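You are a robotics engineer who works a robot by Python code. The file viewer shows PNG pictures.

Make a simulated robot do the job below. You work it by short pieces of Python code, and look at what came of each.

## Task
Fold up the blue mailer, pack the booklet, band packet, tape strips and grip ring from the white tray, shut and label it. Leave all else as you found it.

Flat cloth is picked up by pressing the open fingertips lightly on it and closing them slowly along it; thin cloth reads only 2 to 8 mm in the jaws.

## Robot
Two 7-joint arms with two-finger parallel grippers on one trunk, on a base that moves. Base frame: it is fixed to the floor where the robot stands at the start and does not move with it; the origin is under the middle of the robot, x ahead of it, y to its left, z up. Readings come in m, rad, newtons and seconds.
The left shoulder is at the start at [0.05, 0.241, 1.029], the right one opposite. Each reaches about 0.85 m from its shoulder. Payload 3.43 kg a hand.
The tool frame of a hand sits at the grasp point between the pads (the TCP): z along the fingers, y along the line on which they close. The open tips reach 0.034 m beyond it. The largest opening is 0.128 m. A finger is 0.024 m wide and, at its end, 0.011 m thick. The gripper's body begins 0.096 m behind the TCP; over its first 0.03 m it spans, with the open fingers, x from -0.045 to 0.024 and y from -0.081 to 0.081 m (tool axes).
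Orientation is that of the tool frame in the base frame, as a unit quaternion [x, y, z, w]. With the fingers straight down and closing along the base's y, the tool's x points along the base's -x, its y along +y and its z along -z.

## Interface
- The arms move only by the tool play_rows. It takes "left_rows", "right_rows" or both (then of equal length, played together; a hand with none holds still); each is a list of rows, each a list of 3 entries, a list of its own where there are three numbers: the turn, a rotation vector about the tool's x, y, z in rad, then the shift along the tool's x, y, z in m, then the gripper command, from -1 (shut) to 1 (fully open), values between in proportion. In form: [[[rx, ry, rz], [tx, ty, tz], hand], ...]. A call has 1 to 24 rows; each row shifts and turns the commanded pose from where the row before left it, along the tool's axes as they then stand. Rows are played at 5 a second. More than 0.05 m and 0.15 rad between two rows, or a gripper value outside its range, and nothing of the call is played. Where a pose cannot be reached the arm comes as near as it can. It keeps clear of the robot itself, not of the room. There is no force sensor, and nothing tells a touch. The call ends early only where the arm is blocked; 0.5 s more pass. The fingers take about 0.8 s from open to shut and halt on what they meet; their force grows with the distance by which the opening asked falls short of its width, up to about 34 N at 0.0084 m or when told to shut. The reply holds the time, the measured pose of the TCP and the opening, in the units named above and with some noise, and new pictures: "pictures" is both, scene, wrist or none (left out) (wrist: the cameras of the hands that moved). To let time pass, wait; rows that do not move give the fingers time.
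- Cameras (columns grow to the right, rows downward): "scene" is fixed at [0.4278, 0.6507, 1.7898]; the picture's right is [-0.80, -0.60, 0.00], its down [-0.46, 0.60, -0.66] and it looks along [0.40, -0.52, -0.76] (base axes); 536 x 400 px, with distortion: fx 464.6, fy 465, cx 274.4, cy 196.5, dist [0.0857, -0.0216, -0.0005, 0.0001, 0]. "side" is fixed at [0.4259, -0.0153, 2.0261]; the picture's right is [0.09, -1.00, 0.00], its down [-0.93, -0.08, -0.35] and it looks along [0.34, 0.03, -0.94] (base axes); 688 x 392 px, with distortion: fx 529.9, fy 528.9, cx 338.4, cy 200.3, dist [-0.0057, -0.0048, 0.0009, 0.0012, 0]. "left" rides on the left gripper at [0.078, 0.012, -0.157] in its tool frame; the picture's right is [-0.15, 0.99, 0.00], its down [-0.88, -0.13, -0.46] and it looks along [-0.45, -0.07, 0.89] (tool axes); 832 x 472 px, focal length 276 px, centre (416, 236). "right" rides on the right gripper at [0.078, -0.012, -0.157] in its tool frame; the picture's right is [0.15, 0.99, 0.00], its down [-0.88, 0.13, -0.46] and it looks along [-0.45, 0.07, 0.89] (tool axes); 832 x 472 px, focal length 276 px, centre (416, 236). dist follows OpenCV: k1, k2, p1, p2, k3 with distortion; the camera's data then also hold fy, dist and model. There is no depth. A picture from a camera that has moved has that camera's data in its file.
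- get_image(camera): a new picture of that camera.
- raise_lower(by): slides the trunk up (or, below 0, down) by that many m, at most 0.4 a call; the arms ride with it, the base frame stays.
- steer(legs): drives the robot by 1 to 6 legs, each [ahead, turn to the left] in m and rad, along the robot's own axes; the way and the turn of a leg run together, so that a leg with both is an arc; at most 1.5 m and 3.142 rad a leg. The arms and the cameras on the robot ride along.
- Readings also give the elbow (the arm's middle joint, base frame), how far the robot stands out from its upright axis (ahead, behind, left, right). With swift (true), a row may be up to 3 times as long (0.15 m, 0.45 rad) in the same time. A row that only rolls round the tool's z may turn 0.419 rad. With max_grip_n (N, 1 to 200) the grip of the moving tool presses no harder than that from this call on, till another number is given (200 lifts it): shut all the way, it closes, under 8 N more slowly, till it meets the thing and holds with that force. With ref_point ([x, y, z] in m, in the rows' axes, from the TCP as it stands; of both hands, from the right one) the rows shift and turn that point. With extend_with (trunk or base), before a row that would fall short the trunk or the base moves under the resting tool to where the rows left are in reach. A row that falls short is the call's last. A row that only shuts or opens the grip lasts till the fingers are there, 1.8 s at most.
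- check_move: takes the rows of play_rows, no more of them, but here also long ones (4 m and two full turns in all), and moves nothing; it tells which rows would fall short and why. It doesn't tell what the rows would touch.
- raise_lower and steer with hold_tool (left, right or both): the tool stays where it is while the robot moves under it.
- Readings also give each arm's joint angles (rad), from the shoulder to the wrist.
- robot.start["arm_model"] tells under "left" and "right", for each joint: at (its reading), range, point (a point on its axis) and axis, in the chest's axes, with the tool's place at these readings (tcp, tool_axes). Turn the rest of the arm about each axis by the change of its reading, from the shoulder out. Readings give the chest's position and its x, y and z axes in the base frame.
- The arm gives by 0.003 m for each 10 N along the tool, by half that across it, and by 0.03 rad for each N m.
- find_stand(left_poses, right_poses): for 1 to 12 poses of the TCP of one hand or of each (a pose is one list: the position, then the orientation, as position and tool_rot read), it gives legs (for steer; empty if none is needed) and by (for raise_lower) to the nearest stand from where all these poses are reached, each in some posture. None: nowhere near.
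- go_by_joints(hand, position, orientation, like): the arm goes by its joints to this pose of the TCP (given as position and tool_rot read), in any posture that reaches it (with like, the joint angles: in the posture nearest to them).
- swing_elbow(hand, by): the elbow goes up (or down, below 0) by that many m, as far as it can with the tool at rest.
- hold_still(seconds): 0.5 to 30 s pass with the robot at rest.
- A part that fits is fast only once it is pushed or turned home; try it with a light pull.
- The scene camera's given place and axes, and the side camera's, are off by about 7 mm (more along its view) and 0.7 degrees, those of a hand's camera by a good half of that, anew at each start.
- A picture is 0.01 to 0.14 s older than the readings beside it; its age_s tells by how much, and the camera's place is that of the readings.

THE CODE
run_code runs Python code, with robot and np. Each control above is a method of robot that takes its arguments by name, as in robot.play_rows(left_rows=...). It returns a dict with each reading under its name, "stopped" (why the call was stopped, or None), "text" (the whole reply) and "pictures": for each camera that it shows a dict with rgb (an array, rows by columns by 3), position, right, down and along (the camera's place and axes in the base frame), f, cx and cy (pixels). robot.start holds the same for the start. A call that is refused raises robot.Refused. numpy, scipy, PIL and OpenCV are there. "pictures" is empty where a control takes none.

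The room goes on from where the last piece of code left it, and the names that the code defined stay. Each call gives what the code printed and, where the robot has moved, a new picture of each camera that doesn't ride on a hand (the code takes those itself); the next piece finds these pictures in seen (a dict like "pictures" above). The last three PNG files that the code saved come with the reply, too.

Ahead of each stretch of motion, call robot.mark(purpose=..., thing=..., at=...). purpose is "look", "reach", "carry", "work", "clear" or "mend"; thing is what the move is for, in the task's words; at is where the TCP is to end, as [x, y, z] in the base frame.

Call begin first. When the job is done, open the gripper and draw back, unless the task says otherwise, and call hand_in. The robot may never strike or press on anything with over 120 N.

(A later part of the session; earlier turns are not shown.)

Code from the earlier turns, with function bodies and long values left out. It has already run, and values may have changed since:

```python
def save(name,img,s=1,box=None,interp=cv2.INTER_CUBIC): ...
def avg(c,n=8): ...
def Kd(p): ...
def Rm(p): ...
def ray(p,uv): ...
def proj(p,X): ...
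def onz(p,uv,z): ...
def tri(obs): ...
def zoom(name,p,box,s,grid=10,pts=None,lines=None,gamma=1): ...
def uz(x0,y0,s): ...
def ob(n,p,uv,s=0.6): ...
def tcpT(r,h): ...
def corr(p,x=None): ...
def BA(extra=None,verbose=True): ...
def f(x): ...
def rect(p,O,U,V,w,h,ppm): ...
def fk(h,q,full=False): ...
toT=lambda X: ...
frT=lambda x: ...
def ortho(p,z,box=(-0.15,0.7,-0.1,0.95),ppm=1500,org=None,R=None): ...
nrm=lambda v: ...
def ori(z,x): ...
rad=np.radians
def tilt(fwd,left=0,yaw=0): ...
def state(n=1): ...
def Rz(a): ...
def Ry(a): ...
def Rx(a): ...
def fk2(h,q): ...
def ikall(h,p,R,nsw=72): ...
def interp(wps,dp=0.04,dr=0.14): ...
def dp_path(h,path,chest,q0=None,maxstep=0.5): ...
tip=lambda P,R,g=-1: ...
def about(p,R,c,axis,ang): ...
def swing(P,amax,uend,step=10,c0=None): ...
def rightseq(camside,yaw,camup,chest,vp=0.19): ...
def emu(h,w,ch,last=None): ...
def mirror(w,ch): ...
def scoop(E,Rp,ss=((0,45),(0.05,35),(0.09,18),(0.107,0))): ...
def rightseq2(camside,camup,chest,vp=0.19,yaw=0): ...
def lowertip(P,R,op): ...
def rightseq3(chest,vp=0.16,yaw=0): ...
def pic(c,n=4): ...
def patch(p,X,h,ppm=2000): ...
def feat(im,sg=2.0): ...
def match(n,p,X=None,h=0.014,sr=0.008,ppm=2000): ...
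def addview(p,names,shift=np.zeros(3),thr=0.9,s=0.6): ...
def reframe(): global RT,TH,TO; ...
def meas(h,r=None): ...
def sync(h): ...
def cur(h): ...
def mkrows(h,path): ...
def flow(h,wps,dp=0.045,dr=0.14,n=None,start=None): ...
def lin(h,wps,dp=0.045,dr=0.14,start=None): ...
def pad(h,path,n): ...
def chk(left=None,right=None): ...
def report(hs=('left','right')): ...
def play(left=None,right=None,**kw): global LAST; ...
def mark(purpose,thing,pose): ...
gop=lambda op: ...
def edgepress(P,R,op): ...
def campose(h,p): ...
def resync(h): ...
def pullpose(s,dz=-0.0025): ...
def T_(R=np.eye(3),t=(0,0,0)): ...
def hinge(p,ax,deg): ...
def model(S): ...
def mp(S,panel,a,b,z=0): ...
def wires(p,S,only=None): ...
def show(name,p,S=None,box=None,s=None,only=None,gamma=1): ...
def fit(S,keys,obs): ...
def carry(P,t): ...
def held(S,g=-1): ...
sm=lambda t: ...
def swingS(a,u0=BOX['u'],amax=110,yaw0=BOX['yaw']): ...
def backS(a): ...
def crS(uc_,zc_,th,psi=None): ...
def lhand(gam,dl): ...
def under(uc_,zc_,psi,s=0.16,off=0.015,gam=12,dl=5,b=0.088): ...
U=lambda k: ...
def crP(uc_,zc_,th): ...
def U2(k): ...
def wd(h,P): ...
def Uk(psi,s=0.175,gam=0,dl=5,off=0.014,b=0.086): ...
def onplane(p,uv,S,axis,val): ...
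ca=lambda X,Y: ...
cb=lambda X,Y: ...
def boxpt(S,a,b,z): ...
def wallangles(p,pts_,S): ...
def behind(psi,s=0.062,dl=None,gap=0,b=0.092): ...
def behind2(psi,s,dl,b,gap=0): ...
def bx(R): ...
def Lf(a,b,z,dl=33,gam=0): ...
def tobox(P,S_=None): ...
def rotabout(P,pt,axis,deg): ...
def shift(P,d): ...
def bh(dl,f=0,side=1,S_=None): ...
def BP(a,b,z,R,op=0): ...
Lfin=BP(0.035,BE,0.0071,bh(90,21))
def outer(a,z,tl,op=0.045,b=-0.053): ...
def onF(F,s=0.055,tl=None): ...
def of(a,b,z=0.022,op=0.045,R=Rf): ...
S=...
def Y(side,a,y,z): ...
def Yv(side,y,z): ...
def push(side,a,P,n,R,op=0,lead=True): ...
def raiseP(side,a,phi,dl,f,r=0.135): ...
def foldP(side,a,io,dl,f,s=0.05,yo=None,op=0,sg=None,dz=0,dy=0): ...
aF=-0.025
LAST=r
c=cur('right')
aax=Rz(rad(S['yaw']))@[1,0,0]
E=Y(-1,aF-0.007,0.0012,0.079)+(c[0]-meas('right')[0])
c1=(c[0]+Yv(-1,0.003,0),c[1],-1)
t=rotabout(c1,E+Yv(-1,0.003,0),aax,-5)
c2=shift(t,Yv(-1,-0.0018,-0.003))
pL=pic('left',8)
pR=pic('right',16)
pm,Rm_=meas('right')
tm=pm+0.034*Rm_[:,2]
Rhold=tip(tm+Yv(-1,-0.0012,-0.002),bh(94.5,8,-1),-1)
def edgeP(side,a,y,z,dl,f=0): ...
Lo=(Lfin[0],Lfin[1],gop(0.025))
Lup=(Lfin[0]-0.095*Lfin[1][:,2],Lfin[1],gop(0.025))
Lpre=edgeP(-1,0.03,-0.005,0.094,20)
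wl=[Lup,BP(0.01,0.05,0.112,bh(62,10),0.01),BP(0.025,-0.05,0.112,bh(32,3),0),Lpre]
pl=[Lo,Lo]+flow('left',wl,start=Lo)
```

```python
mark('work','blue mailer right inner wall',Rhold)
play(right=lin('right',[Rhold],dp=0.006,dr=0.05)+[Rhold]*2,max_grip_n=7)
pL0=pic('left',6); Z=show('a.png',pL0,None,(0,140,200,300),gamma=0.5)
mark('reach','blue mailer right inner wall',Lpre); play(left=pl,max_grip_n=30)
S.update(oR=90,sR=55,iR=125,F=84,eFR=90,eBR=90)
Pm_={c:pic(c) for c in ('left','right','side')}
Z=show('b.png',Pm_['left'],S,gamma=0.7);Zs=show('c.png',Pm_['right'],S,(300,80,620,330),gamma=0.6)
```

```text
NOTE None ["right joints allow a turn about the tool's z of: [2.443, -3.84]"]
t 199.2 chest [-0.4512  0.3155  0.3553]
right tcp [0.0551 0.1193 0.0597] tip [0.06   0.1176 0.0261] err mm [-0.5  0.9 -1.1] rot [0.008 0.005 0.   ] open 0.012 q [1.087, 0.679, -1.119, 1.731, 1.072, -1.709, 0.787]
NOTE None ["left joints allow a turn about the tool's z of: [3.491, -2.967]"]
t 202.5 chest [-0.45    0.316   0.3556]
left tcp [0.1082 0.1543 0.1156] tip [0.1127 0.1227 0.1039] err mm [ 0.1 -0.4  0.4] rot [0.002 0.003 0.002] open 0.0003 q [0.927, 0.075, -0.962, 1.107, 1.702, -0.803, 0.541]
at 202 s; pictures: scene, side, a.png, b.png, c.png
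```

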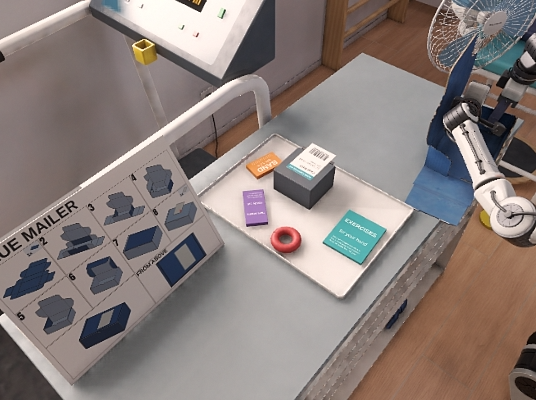

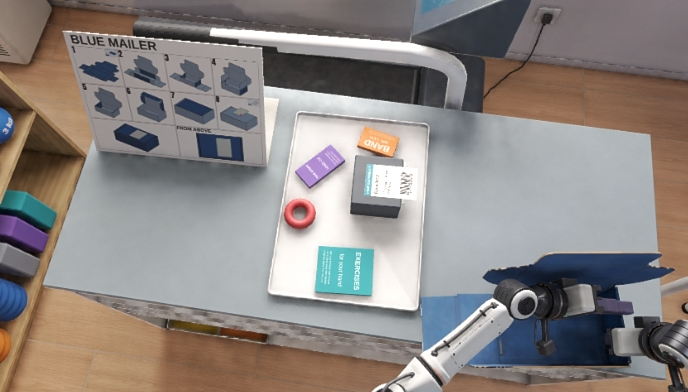

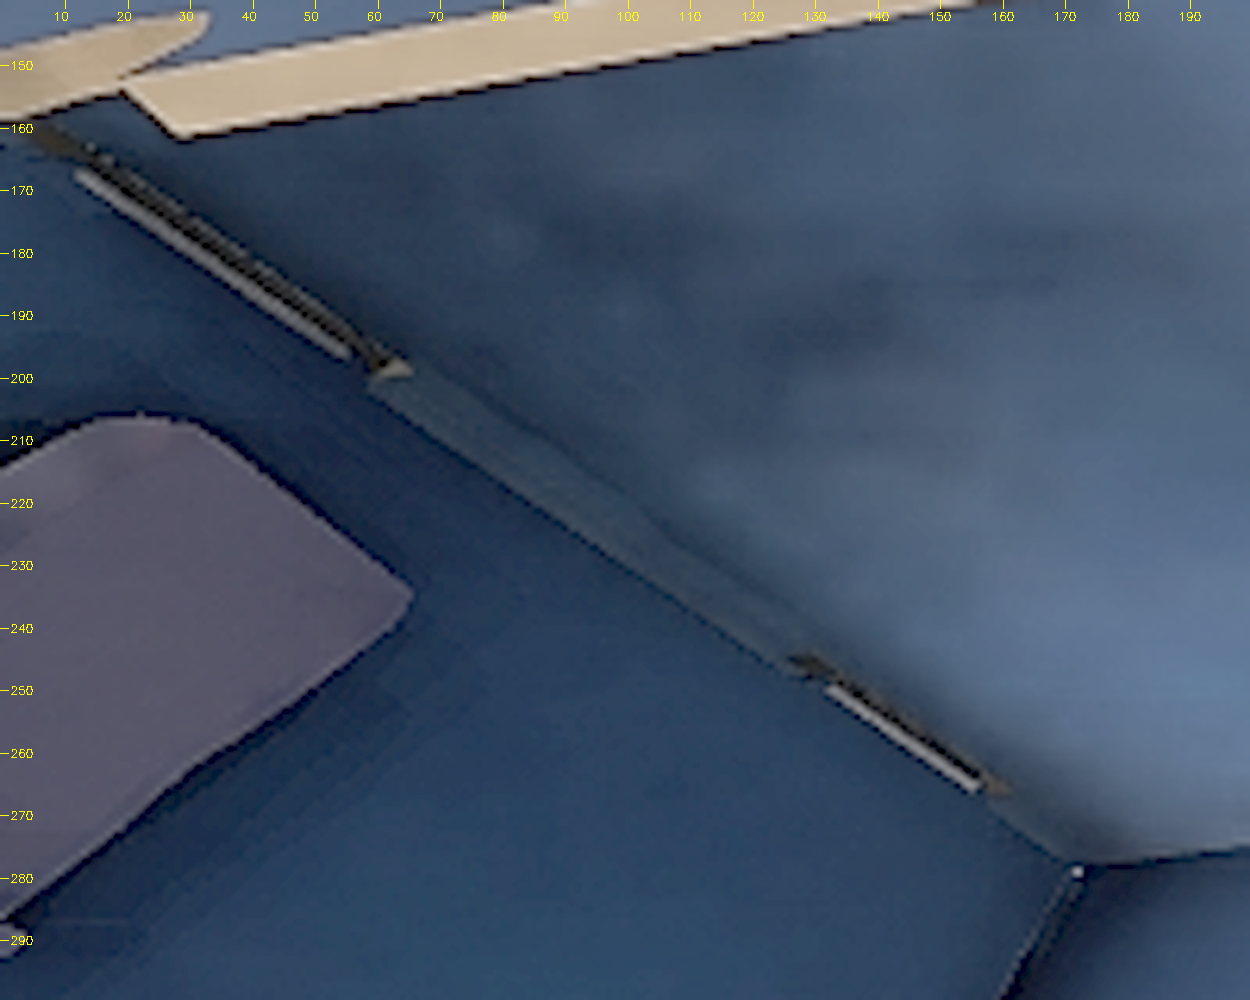

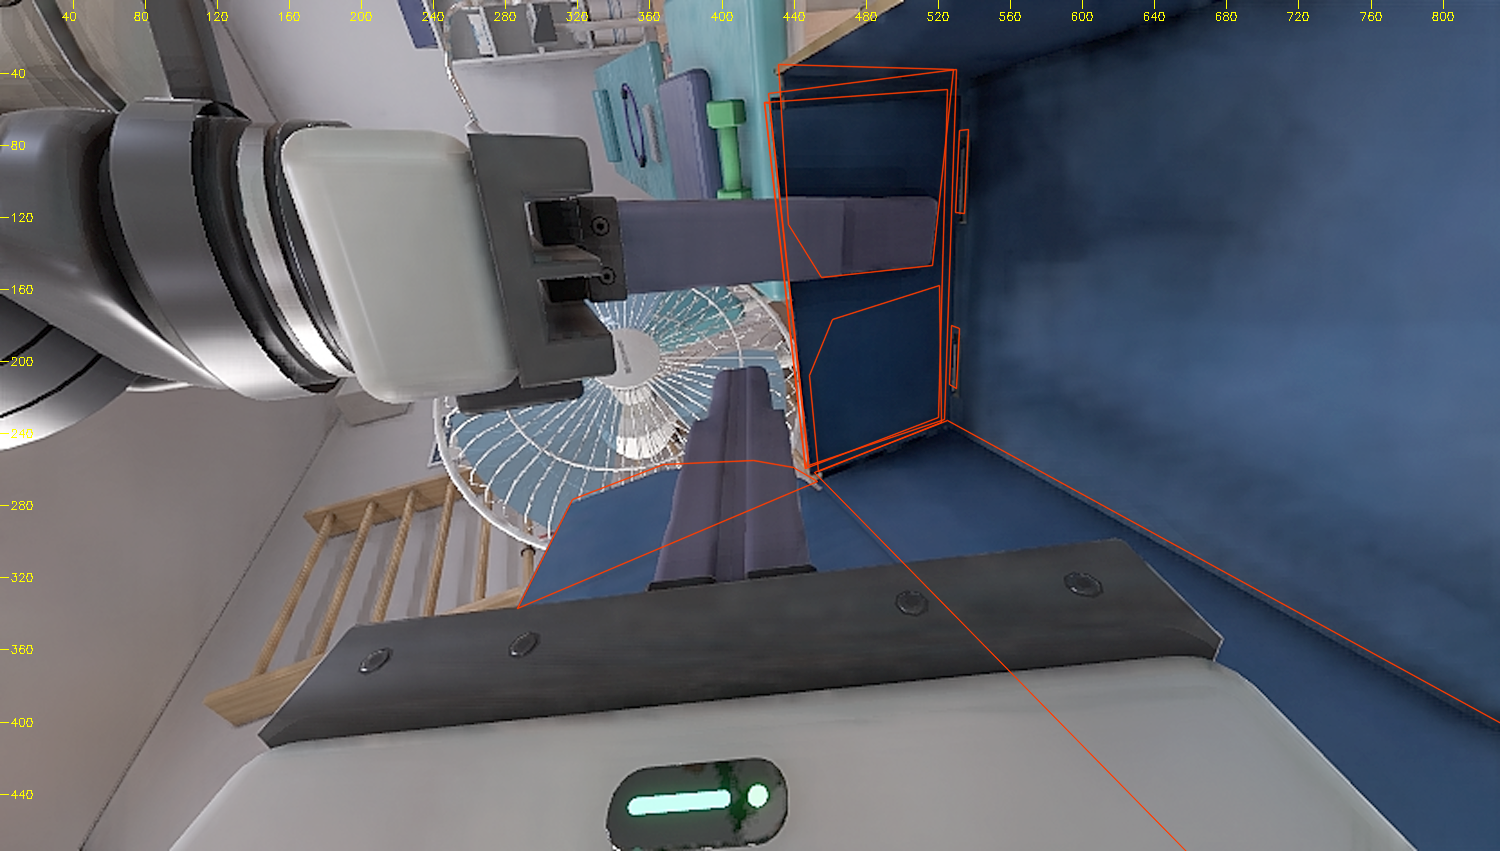

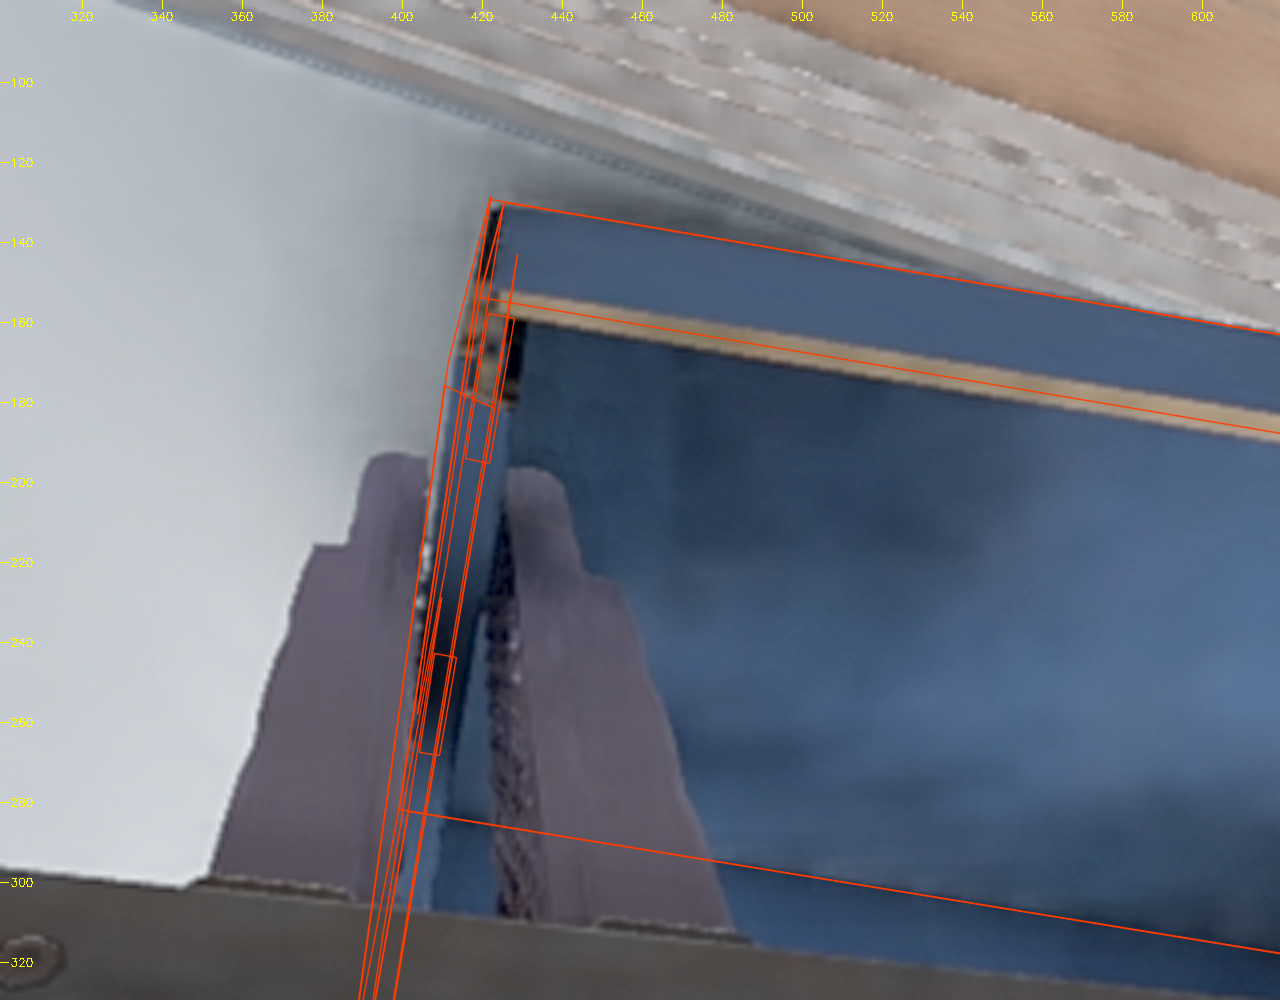

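```python
mark('work','blue mailer right inner wall',edgeP(-1,0.03,-0.0065,0.077,20))
def lowedge(h):
    p,R=meas(h); dn=R[:,1]*(1 if R[2,1]<0 else -1); return tobox(p+0.0332*R[:,2]+0.0105*dn)
pL0=Pm_['left']; Za=show('a.png',pL0,None,(400,20,560,290),gamma=0.5)
for y,z in ((-0.005,0.085),(-0.0055,0.081),(-0.006,0.078),(-0.0065,0.075)):
    play(left=[edgeP(-1,0.03,y,z,20)]); print(z,lowedge('left').round(4))
pR=pic('right',8);pL=pic('left',8)
Zc=show('c.png',pR,None,(380,115,470,215),gamma=0.6); Z=show('b.png',pL,None,(400,20,560,290),gamma=0.5)
```

```text
NOTE None ["left joints allow a turn about the tool's z of: [3.491, -2.618]"]
t 203.0 chest [-0.4499  0.3158  0.3556]
left tcp [0.1084 0.1541 0.1045] tip [0.1127 0.1224 0.0928] err mm [ 0.3 -0.7 -1.7] rot [ 0.002  0.003 -0.005] open 0.0003 q [0.915, 0.061, -0.953, 1.072, 1.716, -0.813, 0.492]
0.085 [ 0.03   -0.1129  0.0832]
NOTE None ["left joints allow a turn about the tool's z of: [3.491, -2.618]"]
t 203.5 chest [-0.45    0.3159  0.3556]
left tcp [0.1081 0.1542 0.1017] tip [0.1125 0.1226 0.09  ] err mm [ 0.1 -1.  -0.5] rot [ 0.002  0.001 -0.004] open 0.0003 q [0.909, 0.059, -0.949, 1.065, 1.716, -0.813, 0.482]
0.081 [ 0.0298 -0.1127  0.0804]
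NOTE None ["left joints allow a turn about the tool's z of: [3.491, -2.618]"]
t 204.1 chest [-0.4501  0.3159  0.3556]
left tcp [0.1082 0.1542 0.1001] tip [0.1127 0.1226 0.0886] err mm [ 0.2 -1.5  0.9] rot [-0.004 -0.004 -0.   ] open 0.0003 q [0.902, 0.059, -0.946, 1.066, 1.719, -0.808, 0.471]
0.078 [ 0.0301 -0.1128  0.079 ]
NOTE None ["left joints allow a turn about the tool's z of: [3.316, -2.618]"]
t 204.6 chest [-0.4505  0.3162  0.3556]
left tcp [0.1081 0.1551 0.0999] tip [0.1125 0.1234 0.0886] err mm [ 0.2 -1.1  3.7] rot [-0.009 -0.003 -0.004] open 0.0003 q [0.897, 0.058, -0.941, 1.063, 1.724, -0.808, 0.461]
0.075 [ 0.03   -0.112   0.0789]
at 205 s; pictures: scene, side, a.png, c.png, b.png
```

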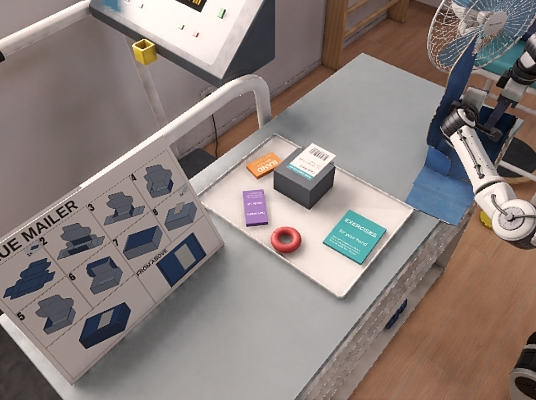

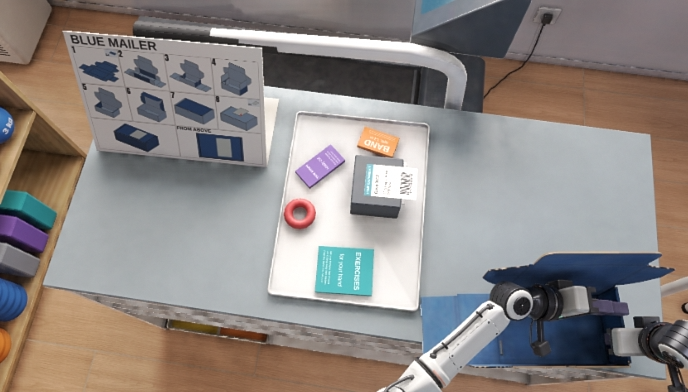

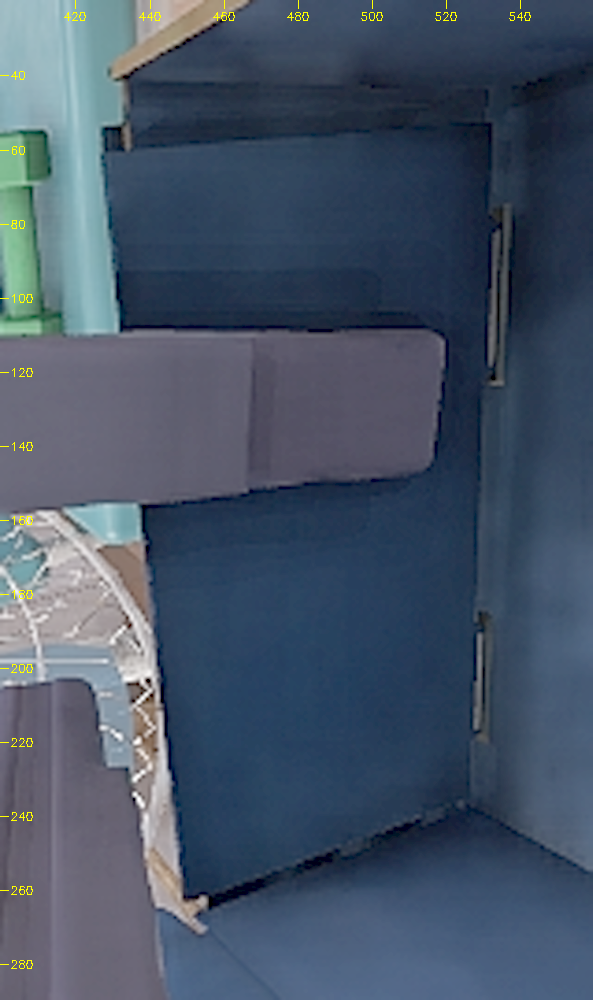

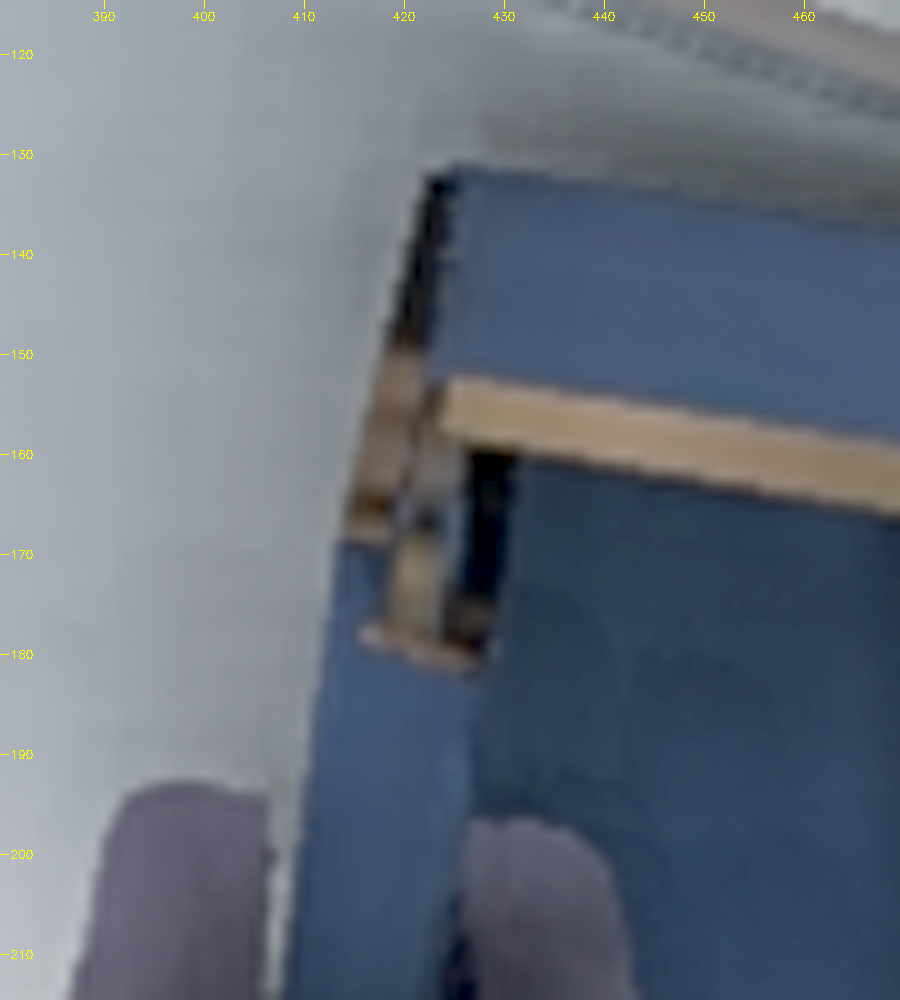

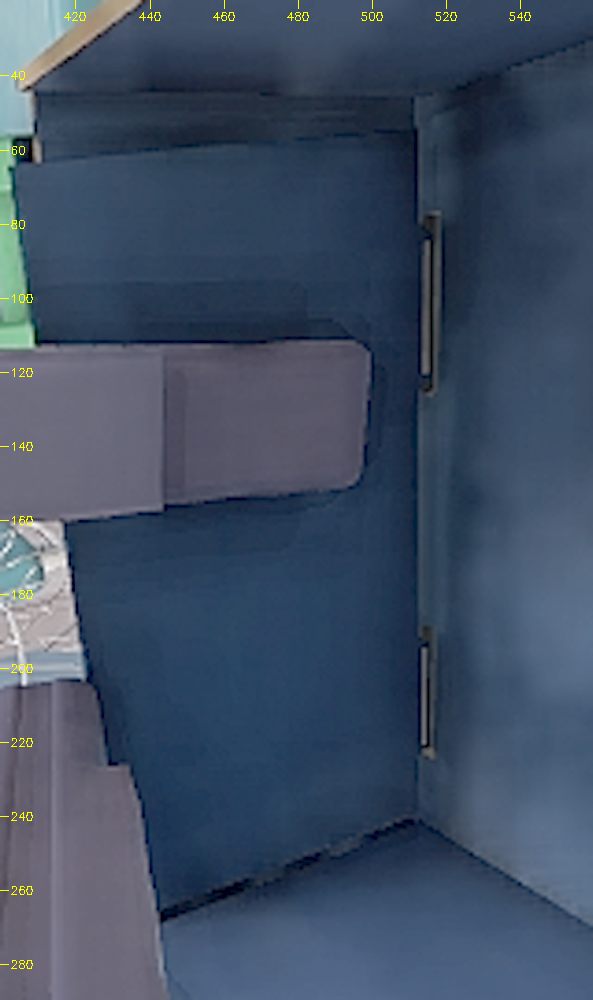

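```python
pL=pic('left',16)
Z=show('a.png',pL,None,(490,65,540,135),gamma=0.5); Za=show('b.png',pL,None,(385,30,445,80),gamma=0.5); Zb=show('c.png',pL,None,(395,170,465,280),gamma=0.5)
print(tobox(toT(corr(pL)['position'])))
```

```text
[-0.0531  0.0712  0.1417]
at 205 s; pictures: a.png, b.png, c.png
```

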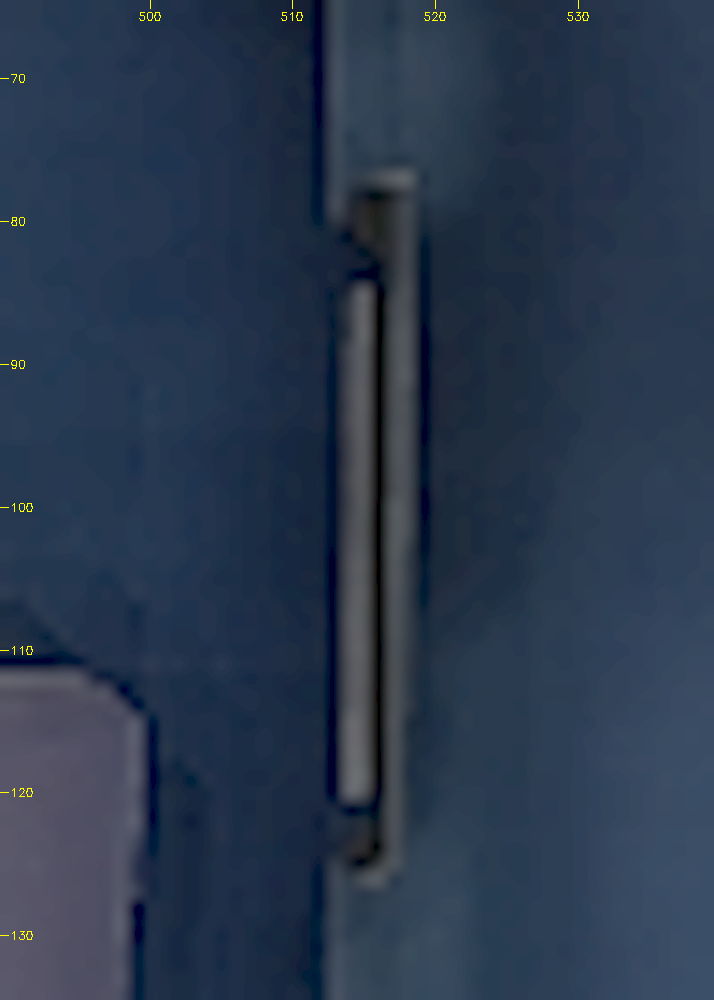

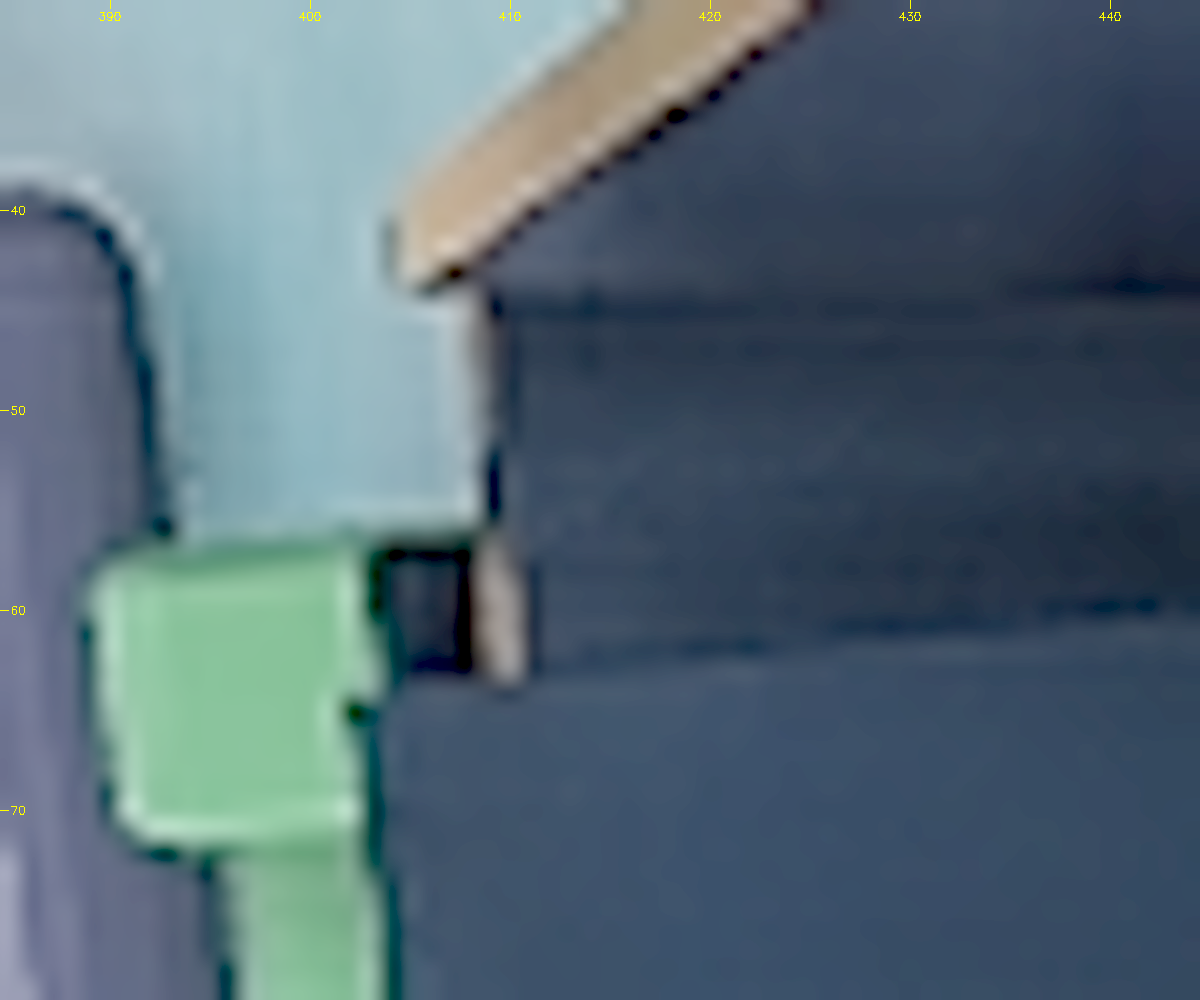

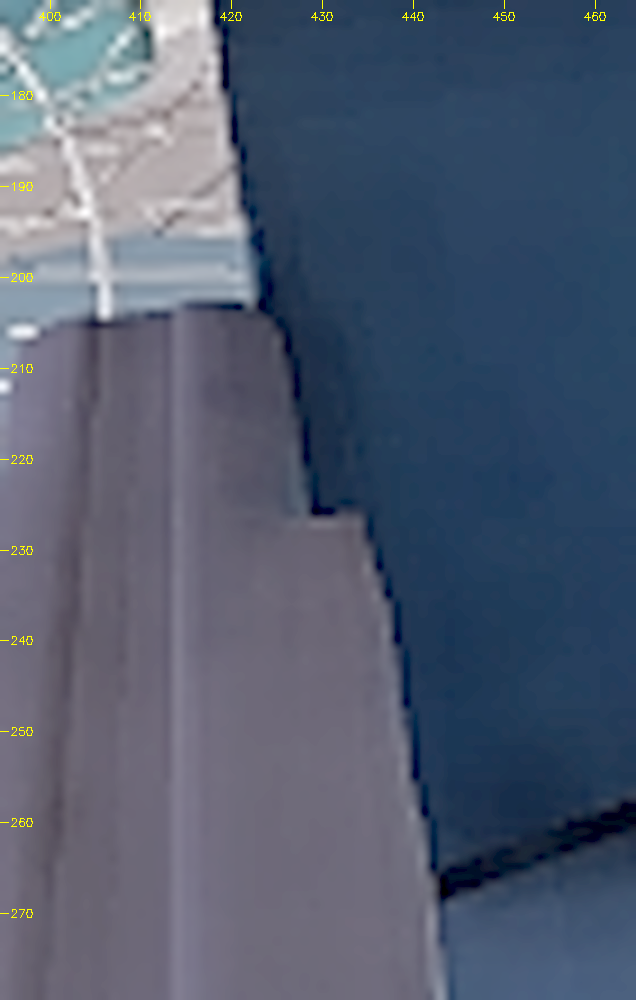

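```python
c=cur('right')
play(right=[c,c],max_grip_n=5)
for y,z in ((-0.0055,0.072),(-0.0055,0.0695)):
    play(left=[edgeP(-1,0.03,y,z,20)]); print(z,lowedge('left').round(4))
r=robot.hold_still(seconds=2); LAST=r; print(lowedge('left').round(4),r['right_opening'])
pR=pic('right',8);pL=pic('left',12)
Zc=show('c.png',pR,None,(380,115,470,215),gamma=0.6); Z=show('b.png',pL,None,(380,20,560,290),gamma=0.5); Za=show('a.png',pL,None,(490,65,540,135),gamma=0.5)
```

```text
NOTE None ["right joints allow a turn about the tool's z of: [2.443, -3.84]"]
t 205.0 chest [-0.4505  0.3161  0.3556]
right tcp [0.057  0.1189 0.0597] tip [0.0619 0.1172 0.0261] err mm [ 1.5  0.5 -1.1] rot [0.008 0.003 0.001] open 0.012 q [1.087, 0.675, -1.119, 1.728, 1.072, -1.705, 0.784]
NOTE None ["left joints allow a turn about the tool's z of: [3.316, -2.618]"]
t 205.4 chest [-0.452   0.3162  0.3555]
left tcp [0.1081 0.1552 0.0997] tip [0.1126 0.1234 0.0885] err mm [ 0.1 -0.   6.5] rot [-0.014 -0.002 -0.003] open 0.0003 q [0.895, 0.056, -0.937, 1.058, 1.728, -0.812, 0.452]
0.072 [ 0.03   -0.112   0.0789]
NOTE None ["left joints allow a turn about the tool's z of: [3.316, -2.618]"]
t 205.8 chest [-0.4522  0.3165  0.3556]
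left tcp [0.108  0.1554 0.0995] tip [0.1124 0.1236 0.0884] err mm [-0.   0.2  8.8] rot [-0.016 -0.003 -0.004] open 0.0003 q [0.892, 0.054, -0.934, 1.054, 1.733, -0.812, 0.442]
0.0695 [ 0.0299 -0.1119  0.0787]
[ 0.03   -0.1119  0.0784] 0.0121
at 208 s; pictures: scene, side, c.png, b.png, a.png
```

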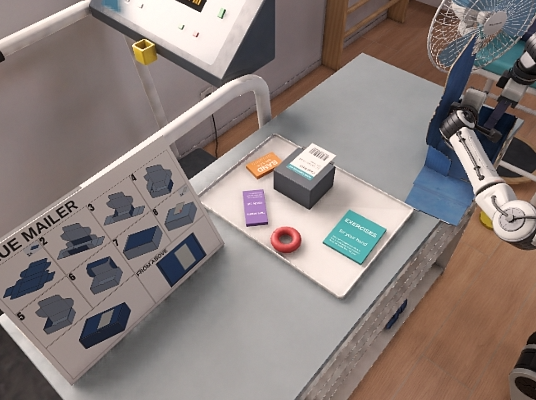

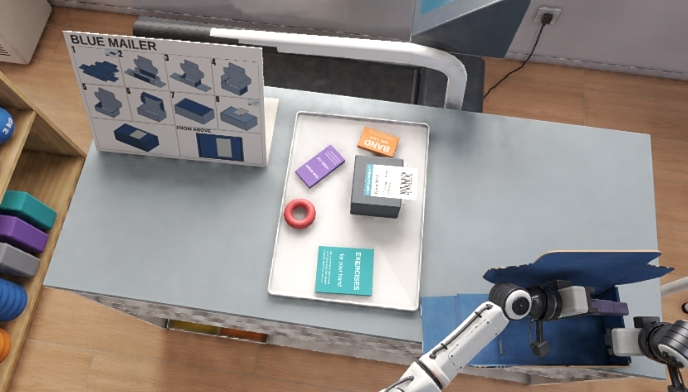

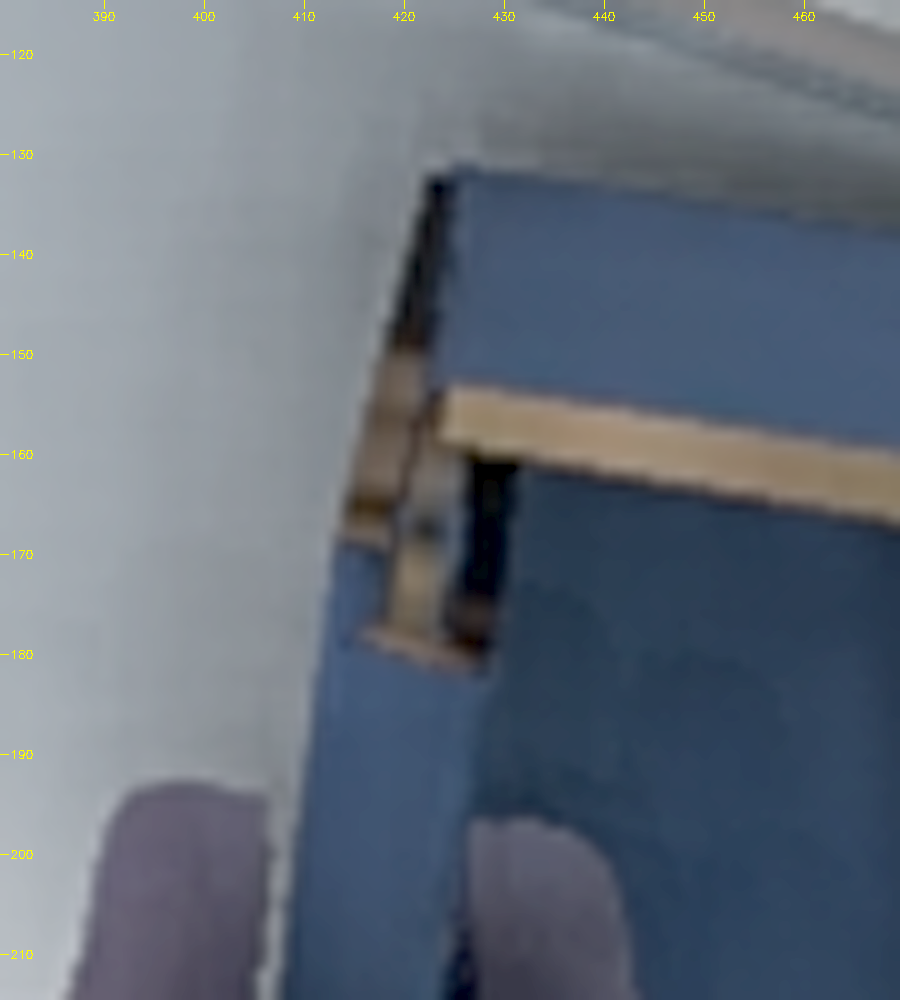

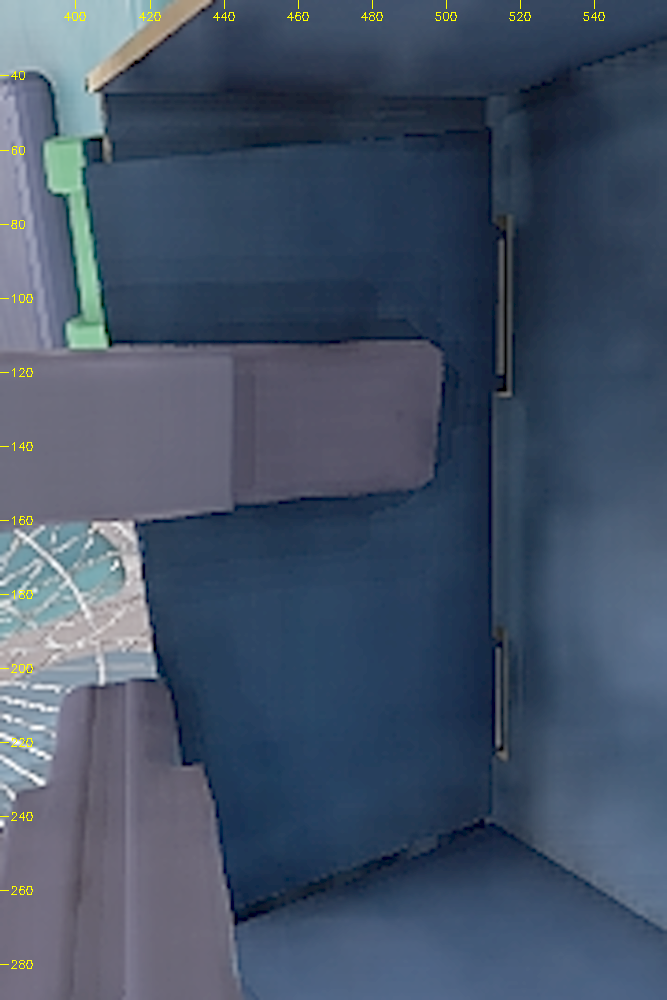

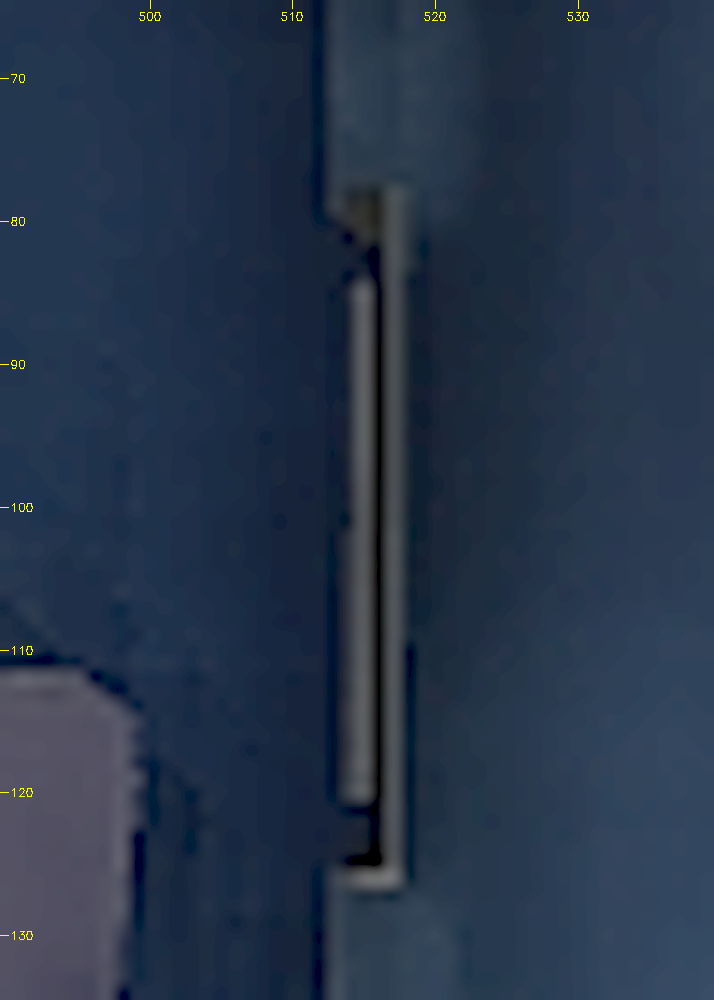

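```python
def prof(p,rows,cols):
    return p['rgb'][rows[0]:rows[1],cols[0]:cols[1]].astype(float).mean((0,2)).round(0)
def wallrow(p): return p['rgb'][148:166,445:455].astype(float).mean(1)[:,0].round(0)
print(prof(pL,(90,115),(509,523)),wallrow(pR))
for i in range(2):
    r=robot.hold_still(seconds=4); LAST=r; print(lowedge('left').round(4),r['right_opening'])
    pR=pic('right',6);pL=pic('left',6); print(prof(pL,(90,115),(509,523)),wallrow(pR))
Zc=show('c.png',pR,None,(380,115,470,215),gamma=0.6); Za=show('a.png',pL,None,(490,65,540,135),gamma=0.5)
```

```text
[ 8.  7.  7.  7.  5. 12. 33.  0. 27.  7.  6.  7.  8.  9.] [ 31.  31.  31.  31.  30.  30.  29.  31.  46.  82. 107. 110. 109. 110. 105.  69.  27.  13.]
[ 0.0303 -0.1119  0.0798] 0.012
[ 8.  8.  8.  7.  7.  7.  3. 40.  4. 23. 14.  5.  9.  9.] [ 31.  31.  31.  32.  31.  30.  30.  30.  42.  76. 107. 113. 112. 112. 111.  80.  34.  14.]
[ 0.0301 -0.112   0.0798] 0.012
[ 8.  8.  7.  7.  7.  7.  2. 39.  6. 22. 17.  5.  9.  9.] [ 32.  32.  32.  32.  32.  31.  30.  31.  42.  77. 111. 118. 117. 117. 115.  84.  37.  15.]
at 216 s; pictures: scene, side, c.png, a.png
```

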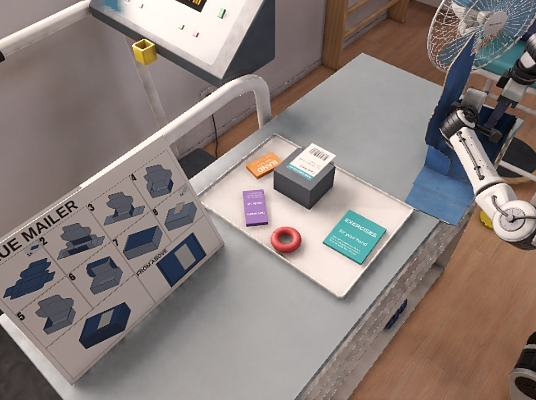

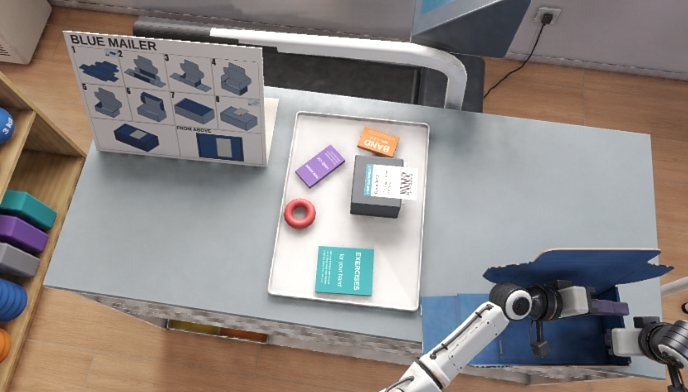

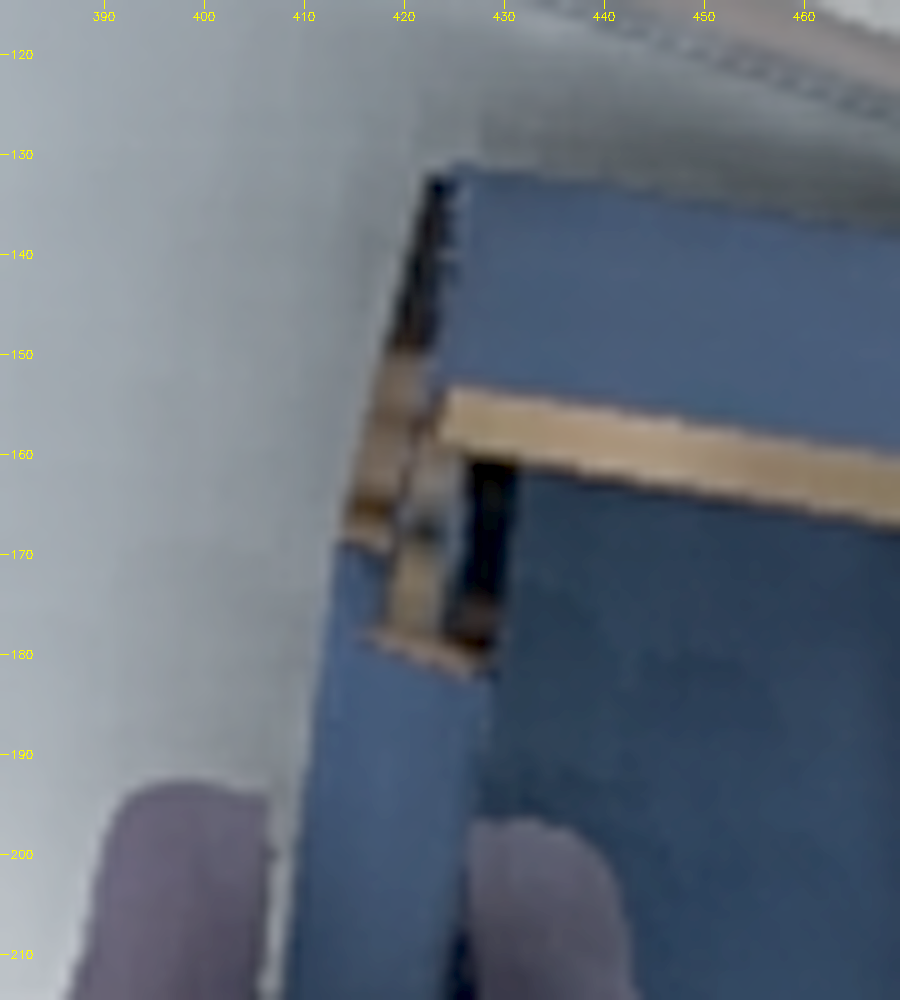

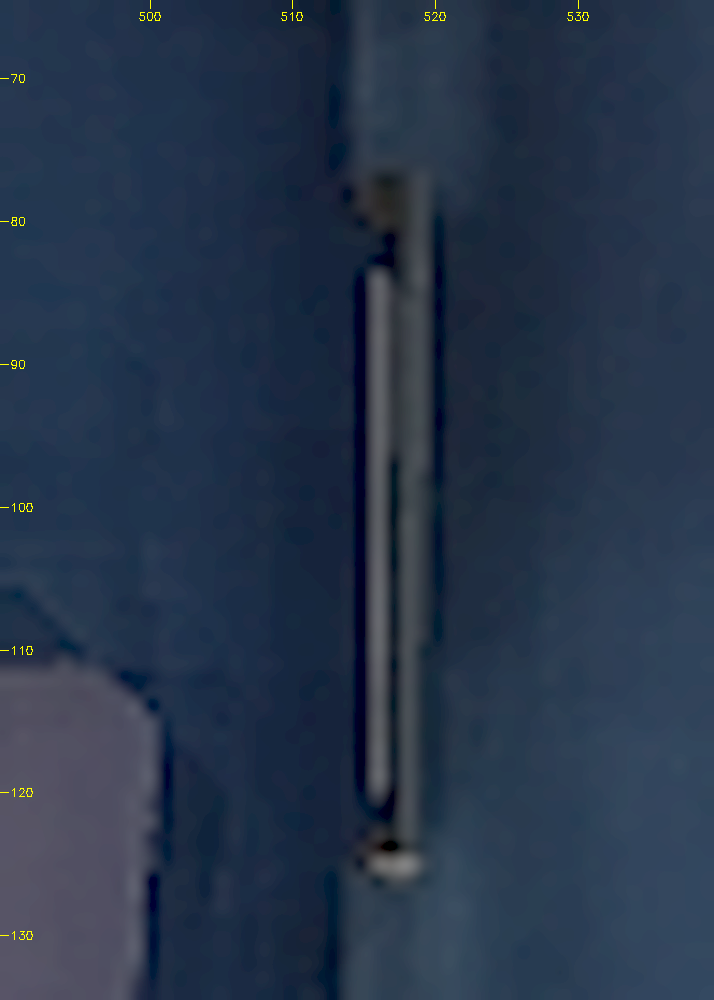

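```python
Lpre2=edgeP(-1,0.03,-0.0065,0.088,20)
mark('clear','blue mailer right inner wall',Lpre2)
play(left=lin('left',[Lpre2],dp=0.007))
pR=pic('right',8);pL=pic('left',12); print(prof(pL,(90,115),(514,536)),wallrow(pR))
Zc=show('c.png',pR,None,(380,115,470,215),gamma=0.6); Za=show('a.png',pL,None,(500,65,550,135),gamma=0.5); Z=show('b.png',pL,None,(380,20,560,290),gamma=0.5)
```

```text
NOTE None ["left joints allow a turn about the tool's z of: [3.491, -2.967]"]
t 217.0 chest [-0.4504  0.3162  0.3548]
left tcp [0.1086 0.1566 0.1072] tip [0.1129 0.125  0.0954] err mm [ 0.7  0.3 -2. ] rot [ 0.005  0.001 -0.006] open 0.0003 q [0.927, 0.077, -0.972, 1.086, 1.73, -0.803, 0.504]
[ 8.  8.  8.  7.  7.  7.  3. 23. 18. 19. 21.  4.  8.  8.  8.  9. 10. 11. 11. 12. 13. 13.] [ 32.  32.  32.  32.  32.  31.  30.  31.  42.  74. 104. 110. 109. 110. 108.  80.  35.  14.]
at 217 s; pictures: scene, side, c.png, a.png, b.png
```

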